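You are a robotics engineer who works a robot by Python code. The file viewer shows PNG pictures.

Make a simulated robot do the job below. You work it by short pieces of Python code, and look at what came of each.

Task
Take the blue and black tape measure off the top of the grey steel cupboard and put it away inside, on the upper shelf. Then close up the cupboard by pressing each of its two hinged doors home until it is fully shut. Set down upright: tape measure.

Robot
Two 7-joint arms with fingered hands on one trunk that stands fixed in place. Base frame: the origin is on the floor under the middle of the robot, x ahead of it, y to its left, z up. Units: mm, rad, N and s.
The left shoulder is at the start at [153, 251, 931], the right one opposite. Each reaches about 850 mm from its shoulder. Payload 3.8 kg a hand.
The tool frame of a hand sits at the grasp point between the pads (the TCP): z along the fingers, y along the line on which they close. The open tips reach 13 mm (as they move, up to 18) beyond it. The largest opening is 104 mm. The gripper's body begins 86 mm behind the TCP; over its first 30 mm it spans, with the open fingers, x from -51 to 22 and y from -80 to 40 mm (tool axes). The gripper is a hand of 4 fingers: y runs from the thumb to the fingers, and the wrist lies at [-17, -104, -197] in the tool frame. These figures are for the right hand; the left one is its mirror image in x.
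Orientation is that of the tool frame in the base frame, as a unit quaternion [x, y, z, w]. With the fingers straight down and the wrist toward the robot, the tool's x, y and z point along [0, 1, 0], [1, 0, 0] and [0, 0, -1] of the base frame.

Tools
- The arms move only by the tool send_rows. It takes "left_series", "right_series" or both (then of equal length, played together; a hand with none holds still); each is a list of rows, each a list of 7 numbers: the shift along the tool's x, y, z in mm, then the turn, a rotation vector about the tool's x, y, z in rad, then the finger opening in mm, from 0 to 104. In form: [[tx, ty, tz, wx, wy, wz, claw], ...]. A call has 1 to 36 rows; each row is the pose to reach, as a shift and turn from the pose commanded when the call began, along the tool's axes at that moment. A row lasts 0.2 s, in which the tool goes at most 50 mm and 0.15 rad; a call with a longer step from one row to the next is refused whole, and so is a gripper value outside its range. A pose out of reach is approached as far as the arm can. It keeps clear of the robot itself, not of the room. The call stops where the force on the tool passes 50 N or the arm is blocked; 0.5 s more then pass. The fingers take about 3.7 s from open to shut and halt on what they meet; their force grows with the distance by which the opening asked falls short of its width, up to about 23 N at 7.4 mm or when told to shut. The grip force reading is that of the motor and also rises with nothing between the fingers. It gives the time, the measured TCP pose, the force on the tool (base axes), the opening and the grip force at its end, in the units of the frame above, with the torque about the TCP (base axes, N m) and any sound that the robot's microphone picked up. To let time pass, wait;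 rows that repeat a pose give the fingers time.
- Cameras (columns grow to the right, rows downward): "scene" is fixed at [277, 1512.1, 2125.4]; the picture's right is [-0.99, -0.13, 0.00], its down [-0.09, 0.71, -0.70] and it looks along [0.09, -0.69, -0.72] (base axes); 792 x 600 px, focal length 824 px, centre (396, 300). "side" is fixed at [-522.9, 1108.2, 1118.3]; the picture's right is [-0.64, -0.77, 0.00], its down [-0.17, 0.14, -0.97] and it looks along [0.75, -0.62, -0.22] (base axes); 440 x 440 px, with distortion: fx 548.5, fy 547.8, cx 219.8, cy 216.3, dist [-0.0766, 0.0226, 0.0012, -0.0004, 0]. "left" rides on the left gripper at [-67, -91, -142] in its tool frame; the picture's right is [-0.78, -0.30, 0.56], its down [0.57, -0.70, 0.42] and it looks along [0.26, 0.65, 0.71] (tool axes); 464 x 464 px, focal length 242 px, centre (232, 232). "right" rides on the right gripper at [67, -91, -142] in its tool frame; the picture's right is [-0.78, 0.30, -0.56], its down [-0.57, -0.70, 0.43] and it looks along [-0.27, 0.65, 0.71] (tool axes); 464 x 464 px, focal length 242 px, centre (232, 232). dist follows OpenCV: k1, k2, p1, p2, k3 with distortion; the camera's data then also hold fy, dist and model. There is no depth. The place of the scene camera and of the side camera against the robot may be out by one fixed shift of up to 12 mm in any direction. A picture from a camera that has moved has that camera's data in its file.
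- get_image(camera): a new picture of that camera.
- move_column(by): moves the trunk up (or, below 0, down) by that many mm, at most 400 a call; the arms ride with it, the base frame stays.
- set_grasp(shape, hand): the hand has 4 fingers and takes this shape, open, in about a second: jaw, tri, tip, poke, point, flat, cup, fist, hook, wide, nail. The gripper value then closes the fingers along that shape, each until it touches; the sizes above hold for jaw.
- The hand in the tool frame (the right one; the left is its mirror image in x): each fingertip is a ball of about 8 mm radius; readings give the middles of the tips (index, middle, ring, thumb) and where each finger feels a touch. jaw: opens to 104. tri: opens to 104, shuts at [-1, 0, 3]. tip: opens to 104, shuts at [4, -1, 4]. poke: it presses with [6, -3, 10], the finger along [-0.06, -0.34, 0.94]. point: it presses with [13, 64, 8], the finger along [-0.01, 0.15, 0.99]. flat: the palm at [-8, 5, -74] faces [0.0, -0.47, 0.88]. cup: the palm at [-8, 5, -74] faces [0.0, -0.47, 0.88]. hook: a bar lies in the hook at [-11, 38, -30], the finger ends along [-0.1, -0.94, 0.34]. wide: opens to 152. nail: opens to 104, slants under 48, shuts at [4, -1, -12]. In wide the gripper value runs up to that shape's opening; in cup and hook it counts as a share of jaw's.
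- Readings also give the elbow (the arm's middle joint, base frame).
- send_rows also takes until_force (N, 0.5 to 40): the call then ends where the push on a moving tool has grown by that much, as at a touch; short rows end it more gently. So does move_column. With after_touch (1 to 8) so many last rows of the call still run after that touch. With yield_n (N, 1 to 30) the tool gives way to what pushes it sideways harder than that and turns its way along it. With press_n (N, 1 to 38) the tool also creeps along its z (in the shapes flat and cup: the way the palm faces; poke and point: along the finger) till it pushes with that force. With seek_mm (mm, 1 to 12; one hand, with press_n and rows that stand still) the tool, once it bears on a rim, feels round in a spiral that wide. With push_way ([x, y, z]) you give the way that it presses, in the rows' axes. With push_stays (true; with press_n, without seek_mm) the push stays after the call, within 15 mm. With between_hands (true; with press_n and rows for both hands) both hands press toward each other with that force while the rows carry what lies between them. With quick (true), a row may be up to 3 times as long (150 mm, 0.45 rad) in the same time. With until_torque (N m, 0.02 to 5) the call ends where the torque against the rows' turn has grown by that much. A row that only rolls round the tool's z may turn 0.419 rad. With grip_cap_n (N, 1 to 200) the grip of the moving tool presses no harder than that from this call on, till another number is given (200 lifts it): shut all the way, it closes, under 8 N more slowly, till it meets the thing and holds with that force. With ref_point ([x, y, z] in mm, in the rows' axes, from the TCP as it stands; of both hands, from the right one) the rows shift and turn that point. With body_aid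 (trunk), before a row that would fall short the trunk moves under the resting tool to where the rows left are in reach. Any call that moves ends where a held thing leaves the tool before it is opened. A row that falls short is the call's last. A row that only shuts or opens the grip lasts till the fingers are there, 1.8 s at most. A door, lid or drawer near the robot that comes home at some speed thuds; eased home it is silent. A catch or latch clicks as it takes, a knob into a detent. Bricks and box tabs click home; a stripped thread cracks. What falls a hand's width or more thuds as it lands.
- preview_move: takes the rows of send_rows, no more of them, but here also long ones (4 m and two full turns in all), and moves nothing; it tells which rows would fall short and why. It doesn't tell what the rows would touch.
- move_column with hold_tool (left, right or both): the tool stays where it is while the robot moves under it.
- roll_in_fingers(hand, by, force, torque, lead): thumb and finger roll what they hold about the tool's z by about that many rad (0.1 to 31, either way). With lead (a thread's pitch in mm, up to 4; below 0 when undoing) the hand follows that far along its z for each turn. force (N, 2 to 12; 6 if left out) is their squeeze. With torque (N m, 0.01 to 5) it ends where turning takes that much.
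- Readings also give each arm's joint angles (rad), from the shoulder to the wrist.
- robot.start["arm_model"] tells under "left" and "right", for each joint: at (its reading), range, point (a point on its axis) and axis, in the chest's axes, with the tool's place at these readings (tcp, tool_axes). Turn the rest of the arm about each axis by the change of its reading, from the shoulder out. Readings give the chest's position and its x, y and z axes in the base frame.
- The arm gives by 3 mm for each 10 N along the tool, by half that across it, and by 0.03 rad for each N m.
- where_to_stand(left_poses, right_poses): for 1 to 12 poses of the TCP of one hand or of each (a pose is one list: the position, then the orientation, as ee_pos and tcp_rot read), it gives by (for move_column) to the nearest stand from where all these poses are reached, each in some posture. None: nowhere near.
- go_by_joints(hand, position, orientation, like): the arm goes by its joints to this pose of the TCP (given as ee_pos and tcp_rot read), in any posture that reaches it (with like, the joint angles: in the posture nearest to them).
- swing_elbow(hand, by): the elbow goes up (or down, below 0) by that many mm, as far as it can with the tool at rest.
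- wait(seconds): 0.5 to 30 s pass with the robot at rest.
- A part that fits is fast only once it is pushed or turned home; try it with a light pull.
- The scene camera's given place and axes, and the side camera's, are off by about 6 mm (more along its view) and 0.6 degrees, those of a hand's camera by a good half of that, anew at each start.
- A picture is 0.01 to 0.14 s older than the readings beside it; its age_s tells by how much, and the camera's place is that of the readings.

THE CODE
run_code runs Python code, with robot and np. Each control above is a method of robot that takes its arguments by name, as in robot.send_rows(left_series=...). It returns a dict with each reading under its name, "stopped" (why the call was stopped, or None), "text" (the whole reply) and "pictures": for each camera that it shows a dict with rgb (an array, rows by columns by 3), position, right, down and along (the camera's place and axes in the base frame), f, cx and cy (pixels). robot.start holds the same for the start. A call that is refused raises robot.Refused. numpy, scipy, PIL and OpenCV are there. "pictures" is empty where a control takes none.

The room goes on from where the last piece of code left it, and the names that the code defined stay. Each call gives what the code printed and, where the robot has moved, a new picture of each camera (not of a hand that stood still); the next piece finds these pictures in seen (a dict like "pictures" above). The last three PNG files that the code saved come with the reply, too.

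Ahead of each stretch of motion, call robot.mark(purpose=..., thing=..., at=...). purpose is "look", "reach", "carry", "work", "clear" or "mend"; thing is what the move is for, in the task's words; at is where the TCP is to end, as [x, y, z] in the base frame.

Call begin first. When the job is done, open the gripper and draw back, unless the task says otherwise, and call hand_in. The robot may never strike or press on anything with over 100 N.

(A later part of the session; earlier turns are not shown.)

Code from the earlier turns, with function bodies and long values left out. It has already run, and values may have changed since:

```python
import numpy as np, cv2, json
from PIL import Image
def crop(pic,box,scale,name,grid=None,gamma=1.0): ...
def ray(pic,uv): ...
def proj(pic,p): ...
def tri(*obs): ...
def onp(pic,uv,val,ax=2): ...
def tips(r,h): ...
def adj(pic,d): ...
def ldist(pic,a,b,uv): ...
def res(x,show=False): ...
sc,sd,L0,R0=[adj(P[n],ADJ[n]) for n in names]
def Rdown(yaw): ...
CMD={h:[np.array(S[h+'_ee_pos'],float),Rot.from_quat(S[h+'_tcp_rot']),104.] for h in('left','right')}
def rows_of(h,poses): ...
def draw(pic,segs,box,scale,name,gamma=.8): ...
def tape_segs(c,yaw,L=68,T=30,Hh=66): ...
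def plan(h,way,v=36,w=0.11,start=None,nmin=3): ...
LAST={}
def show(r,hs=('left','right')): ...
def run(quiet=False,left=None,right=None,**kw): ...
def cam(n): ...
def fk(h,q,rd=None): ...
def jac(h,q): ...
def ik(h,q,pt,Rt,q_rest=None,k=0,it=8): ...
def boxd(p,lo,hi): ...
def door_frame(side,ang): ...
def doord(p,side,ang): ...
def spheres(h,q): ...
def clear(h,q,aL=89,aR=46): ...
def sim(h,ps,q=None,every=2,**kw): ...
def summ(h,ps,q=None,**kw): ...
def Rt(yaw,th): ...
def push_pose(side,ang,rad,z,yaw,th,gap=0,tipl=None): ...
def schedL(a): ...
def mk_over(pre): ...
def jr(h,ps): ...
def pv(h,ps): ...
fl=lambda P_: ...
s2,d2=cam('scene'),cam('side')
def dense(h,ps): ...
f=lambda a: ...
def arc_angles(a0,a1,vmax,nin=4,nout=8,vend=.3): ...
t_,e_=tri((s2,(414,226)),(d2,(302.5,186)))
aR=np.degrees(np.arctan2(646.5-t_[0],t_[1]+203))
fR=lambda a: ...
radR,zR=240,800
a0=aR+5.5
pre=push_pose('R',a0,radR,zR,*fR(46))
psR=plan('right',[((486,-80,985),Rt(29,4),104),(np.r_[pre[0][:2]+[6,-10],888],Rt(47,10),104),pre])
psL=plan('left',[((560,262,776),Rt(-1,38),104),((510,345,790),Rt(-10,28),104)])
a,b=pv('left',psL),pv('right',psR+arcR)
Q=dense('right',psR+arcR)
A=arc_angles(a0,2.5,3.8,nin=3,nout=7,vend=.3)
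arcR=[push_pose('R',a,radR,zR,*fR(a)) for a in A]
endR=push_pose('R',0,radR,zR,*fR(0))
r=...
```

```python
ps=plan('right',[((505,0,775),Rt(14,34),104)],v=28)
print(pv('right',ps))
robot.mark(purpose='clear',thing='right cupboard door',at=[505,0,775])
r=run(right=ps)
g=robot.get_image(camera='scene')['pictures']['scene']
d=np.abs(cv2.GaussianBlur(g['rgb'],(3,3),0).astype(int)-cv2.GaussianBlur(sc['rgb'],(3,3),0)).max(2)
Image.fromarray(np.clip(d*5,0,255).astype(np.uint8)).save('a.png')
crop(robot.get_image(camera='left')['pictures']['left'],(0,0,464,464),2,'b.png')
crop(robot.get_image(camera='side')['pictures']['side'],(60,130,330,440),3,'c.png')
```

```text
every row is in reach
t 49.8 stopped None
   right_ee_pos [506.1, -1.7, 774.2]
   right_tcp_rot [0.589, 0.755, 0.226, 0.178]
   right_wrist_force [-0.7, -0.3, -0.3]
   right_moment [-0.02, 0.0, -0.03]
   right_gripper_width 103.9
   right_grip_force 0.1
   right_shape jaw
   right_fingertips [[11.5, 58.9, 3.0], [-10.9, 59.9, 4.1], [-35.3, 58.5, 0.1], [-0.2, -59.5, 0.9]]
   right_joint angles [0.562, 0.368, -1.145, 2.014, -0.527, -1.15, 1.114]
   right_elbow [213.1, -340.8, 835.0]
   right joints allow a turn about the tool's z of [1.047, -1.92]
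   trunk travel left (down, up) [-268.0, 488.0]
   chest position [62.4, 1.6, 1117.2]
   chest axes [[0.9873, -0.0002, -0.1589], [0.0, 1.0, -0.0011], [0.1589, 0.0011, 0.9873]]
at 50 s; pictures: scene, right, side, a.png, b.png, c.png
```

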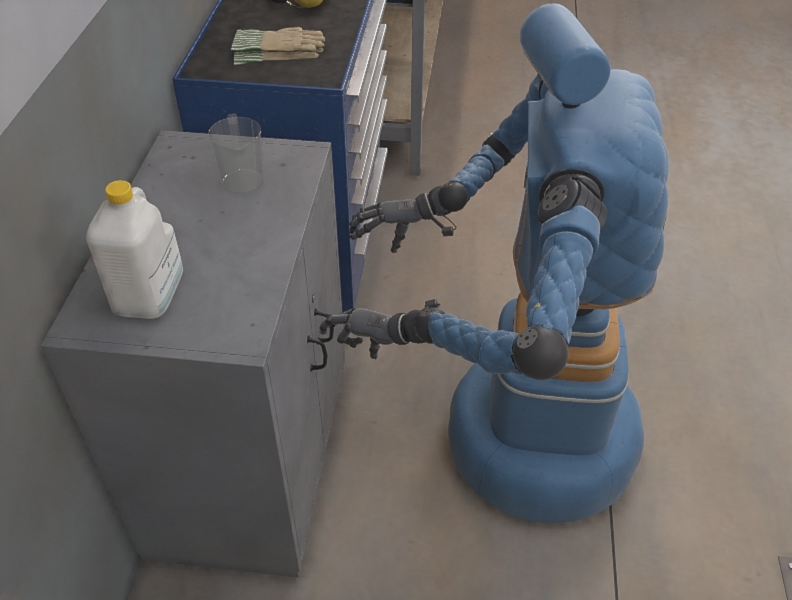

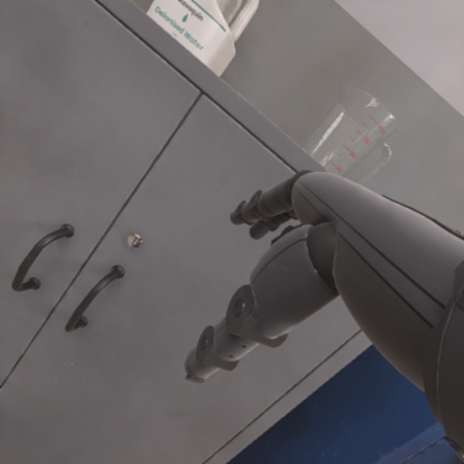

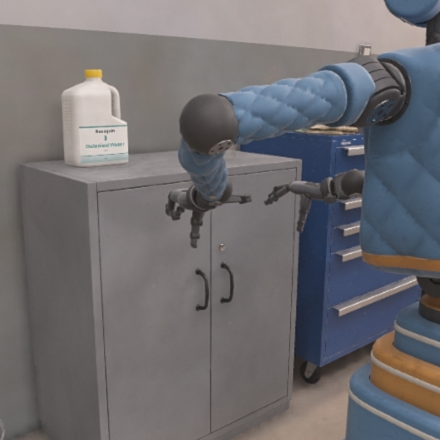

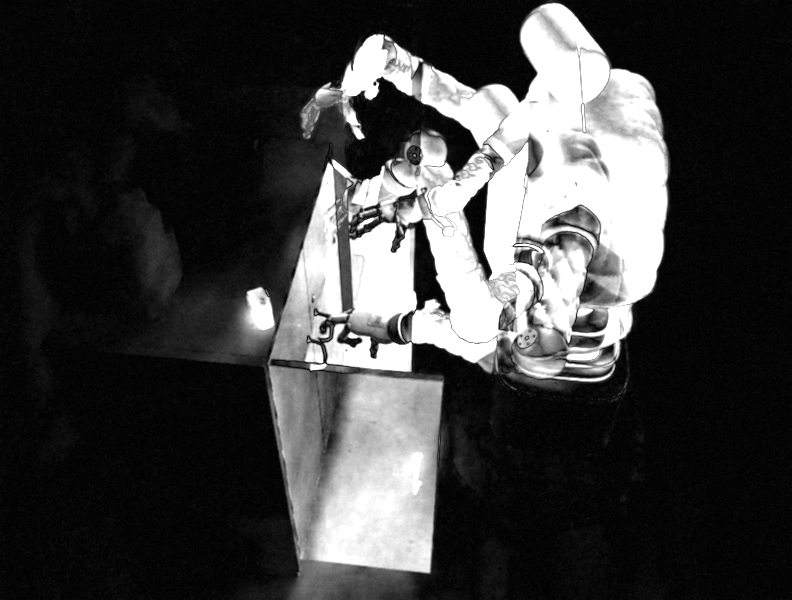

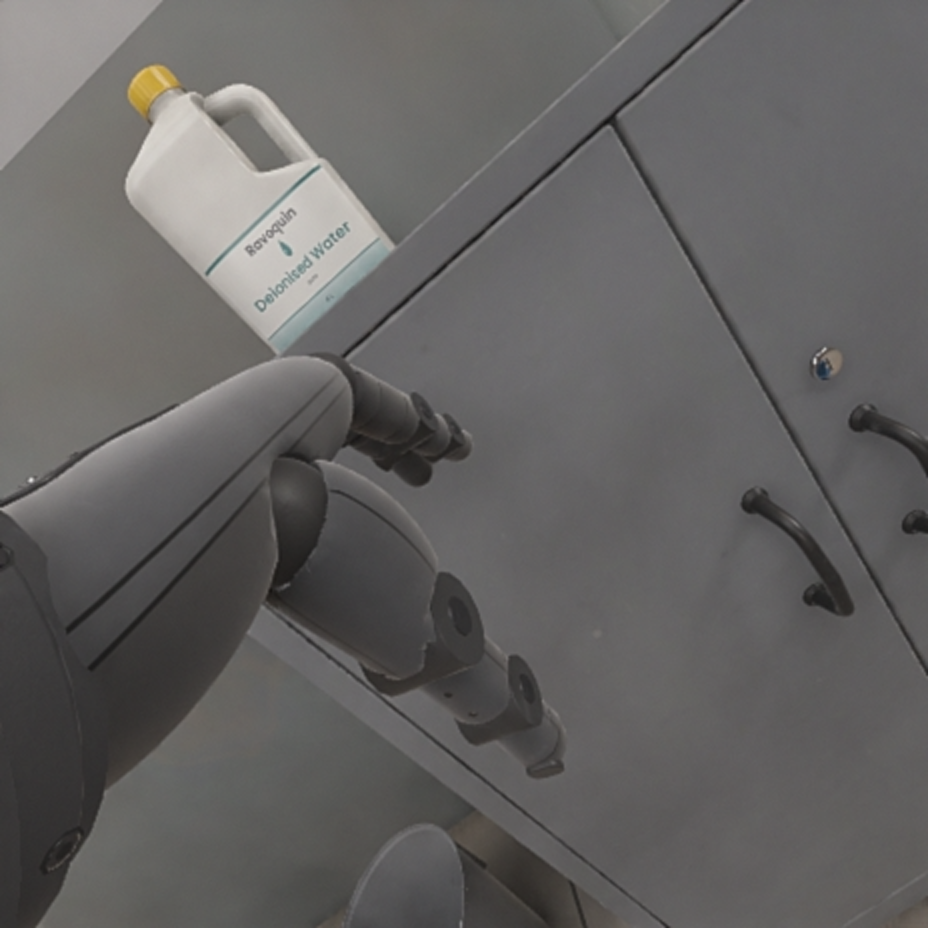

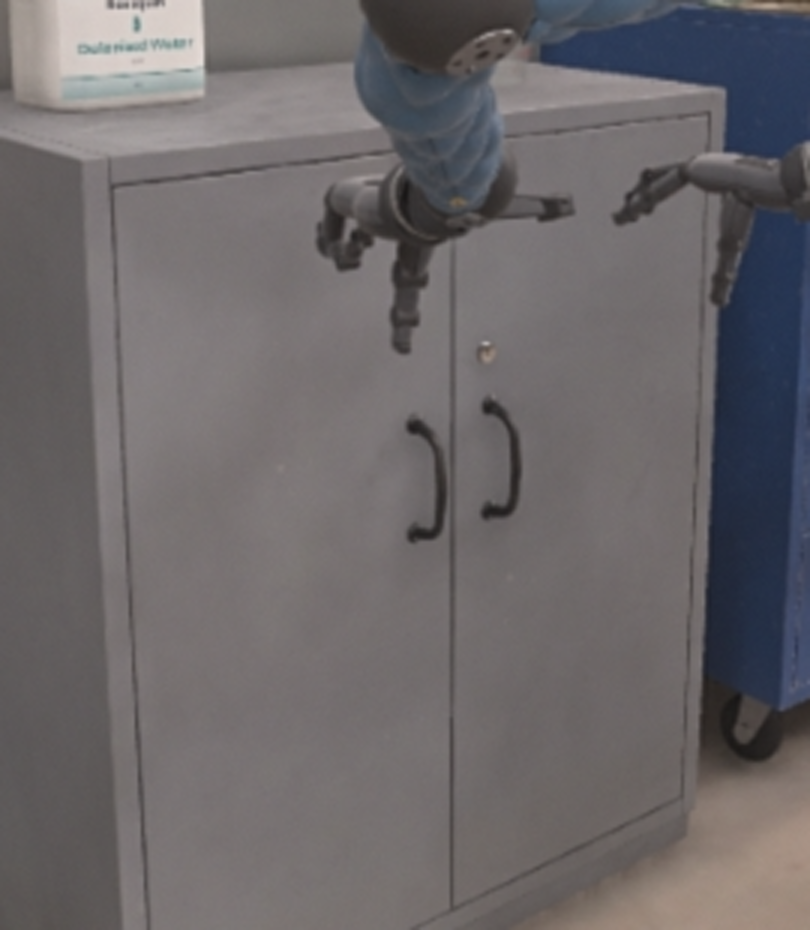

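Request:
hand_in()

```text
Handed in.
```

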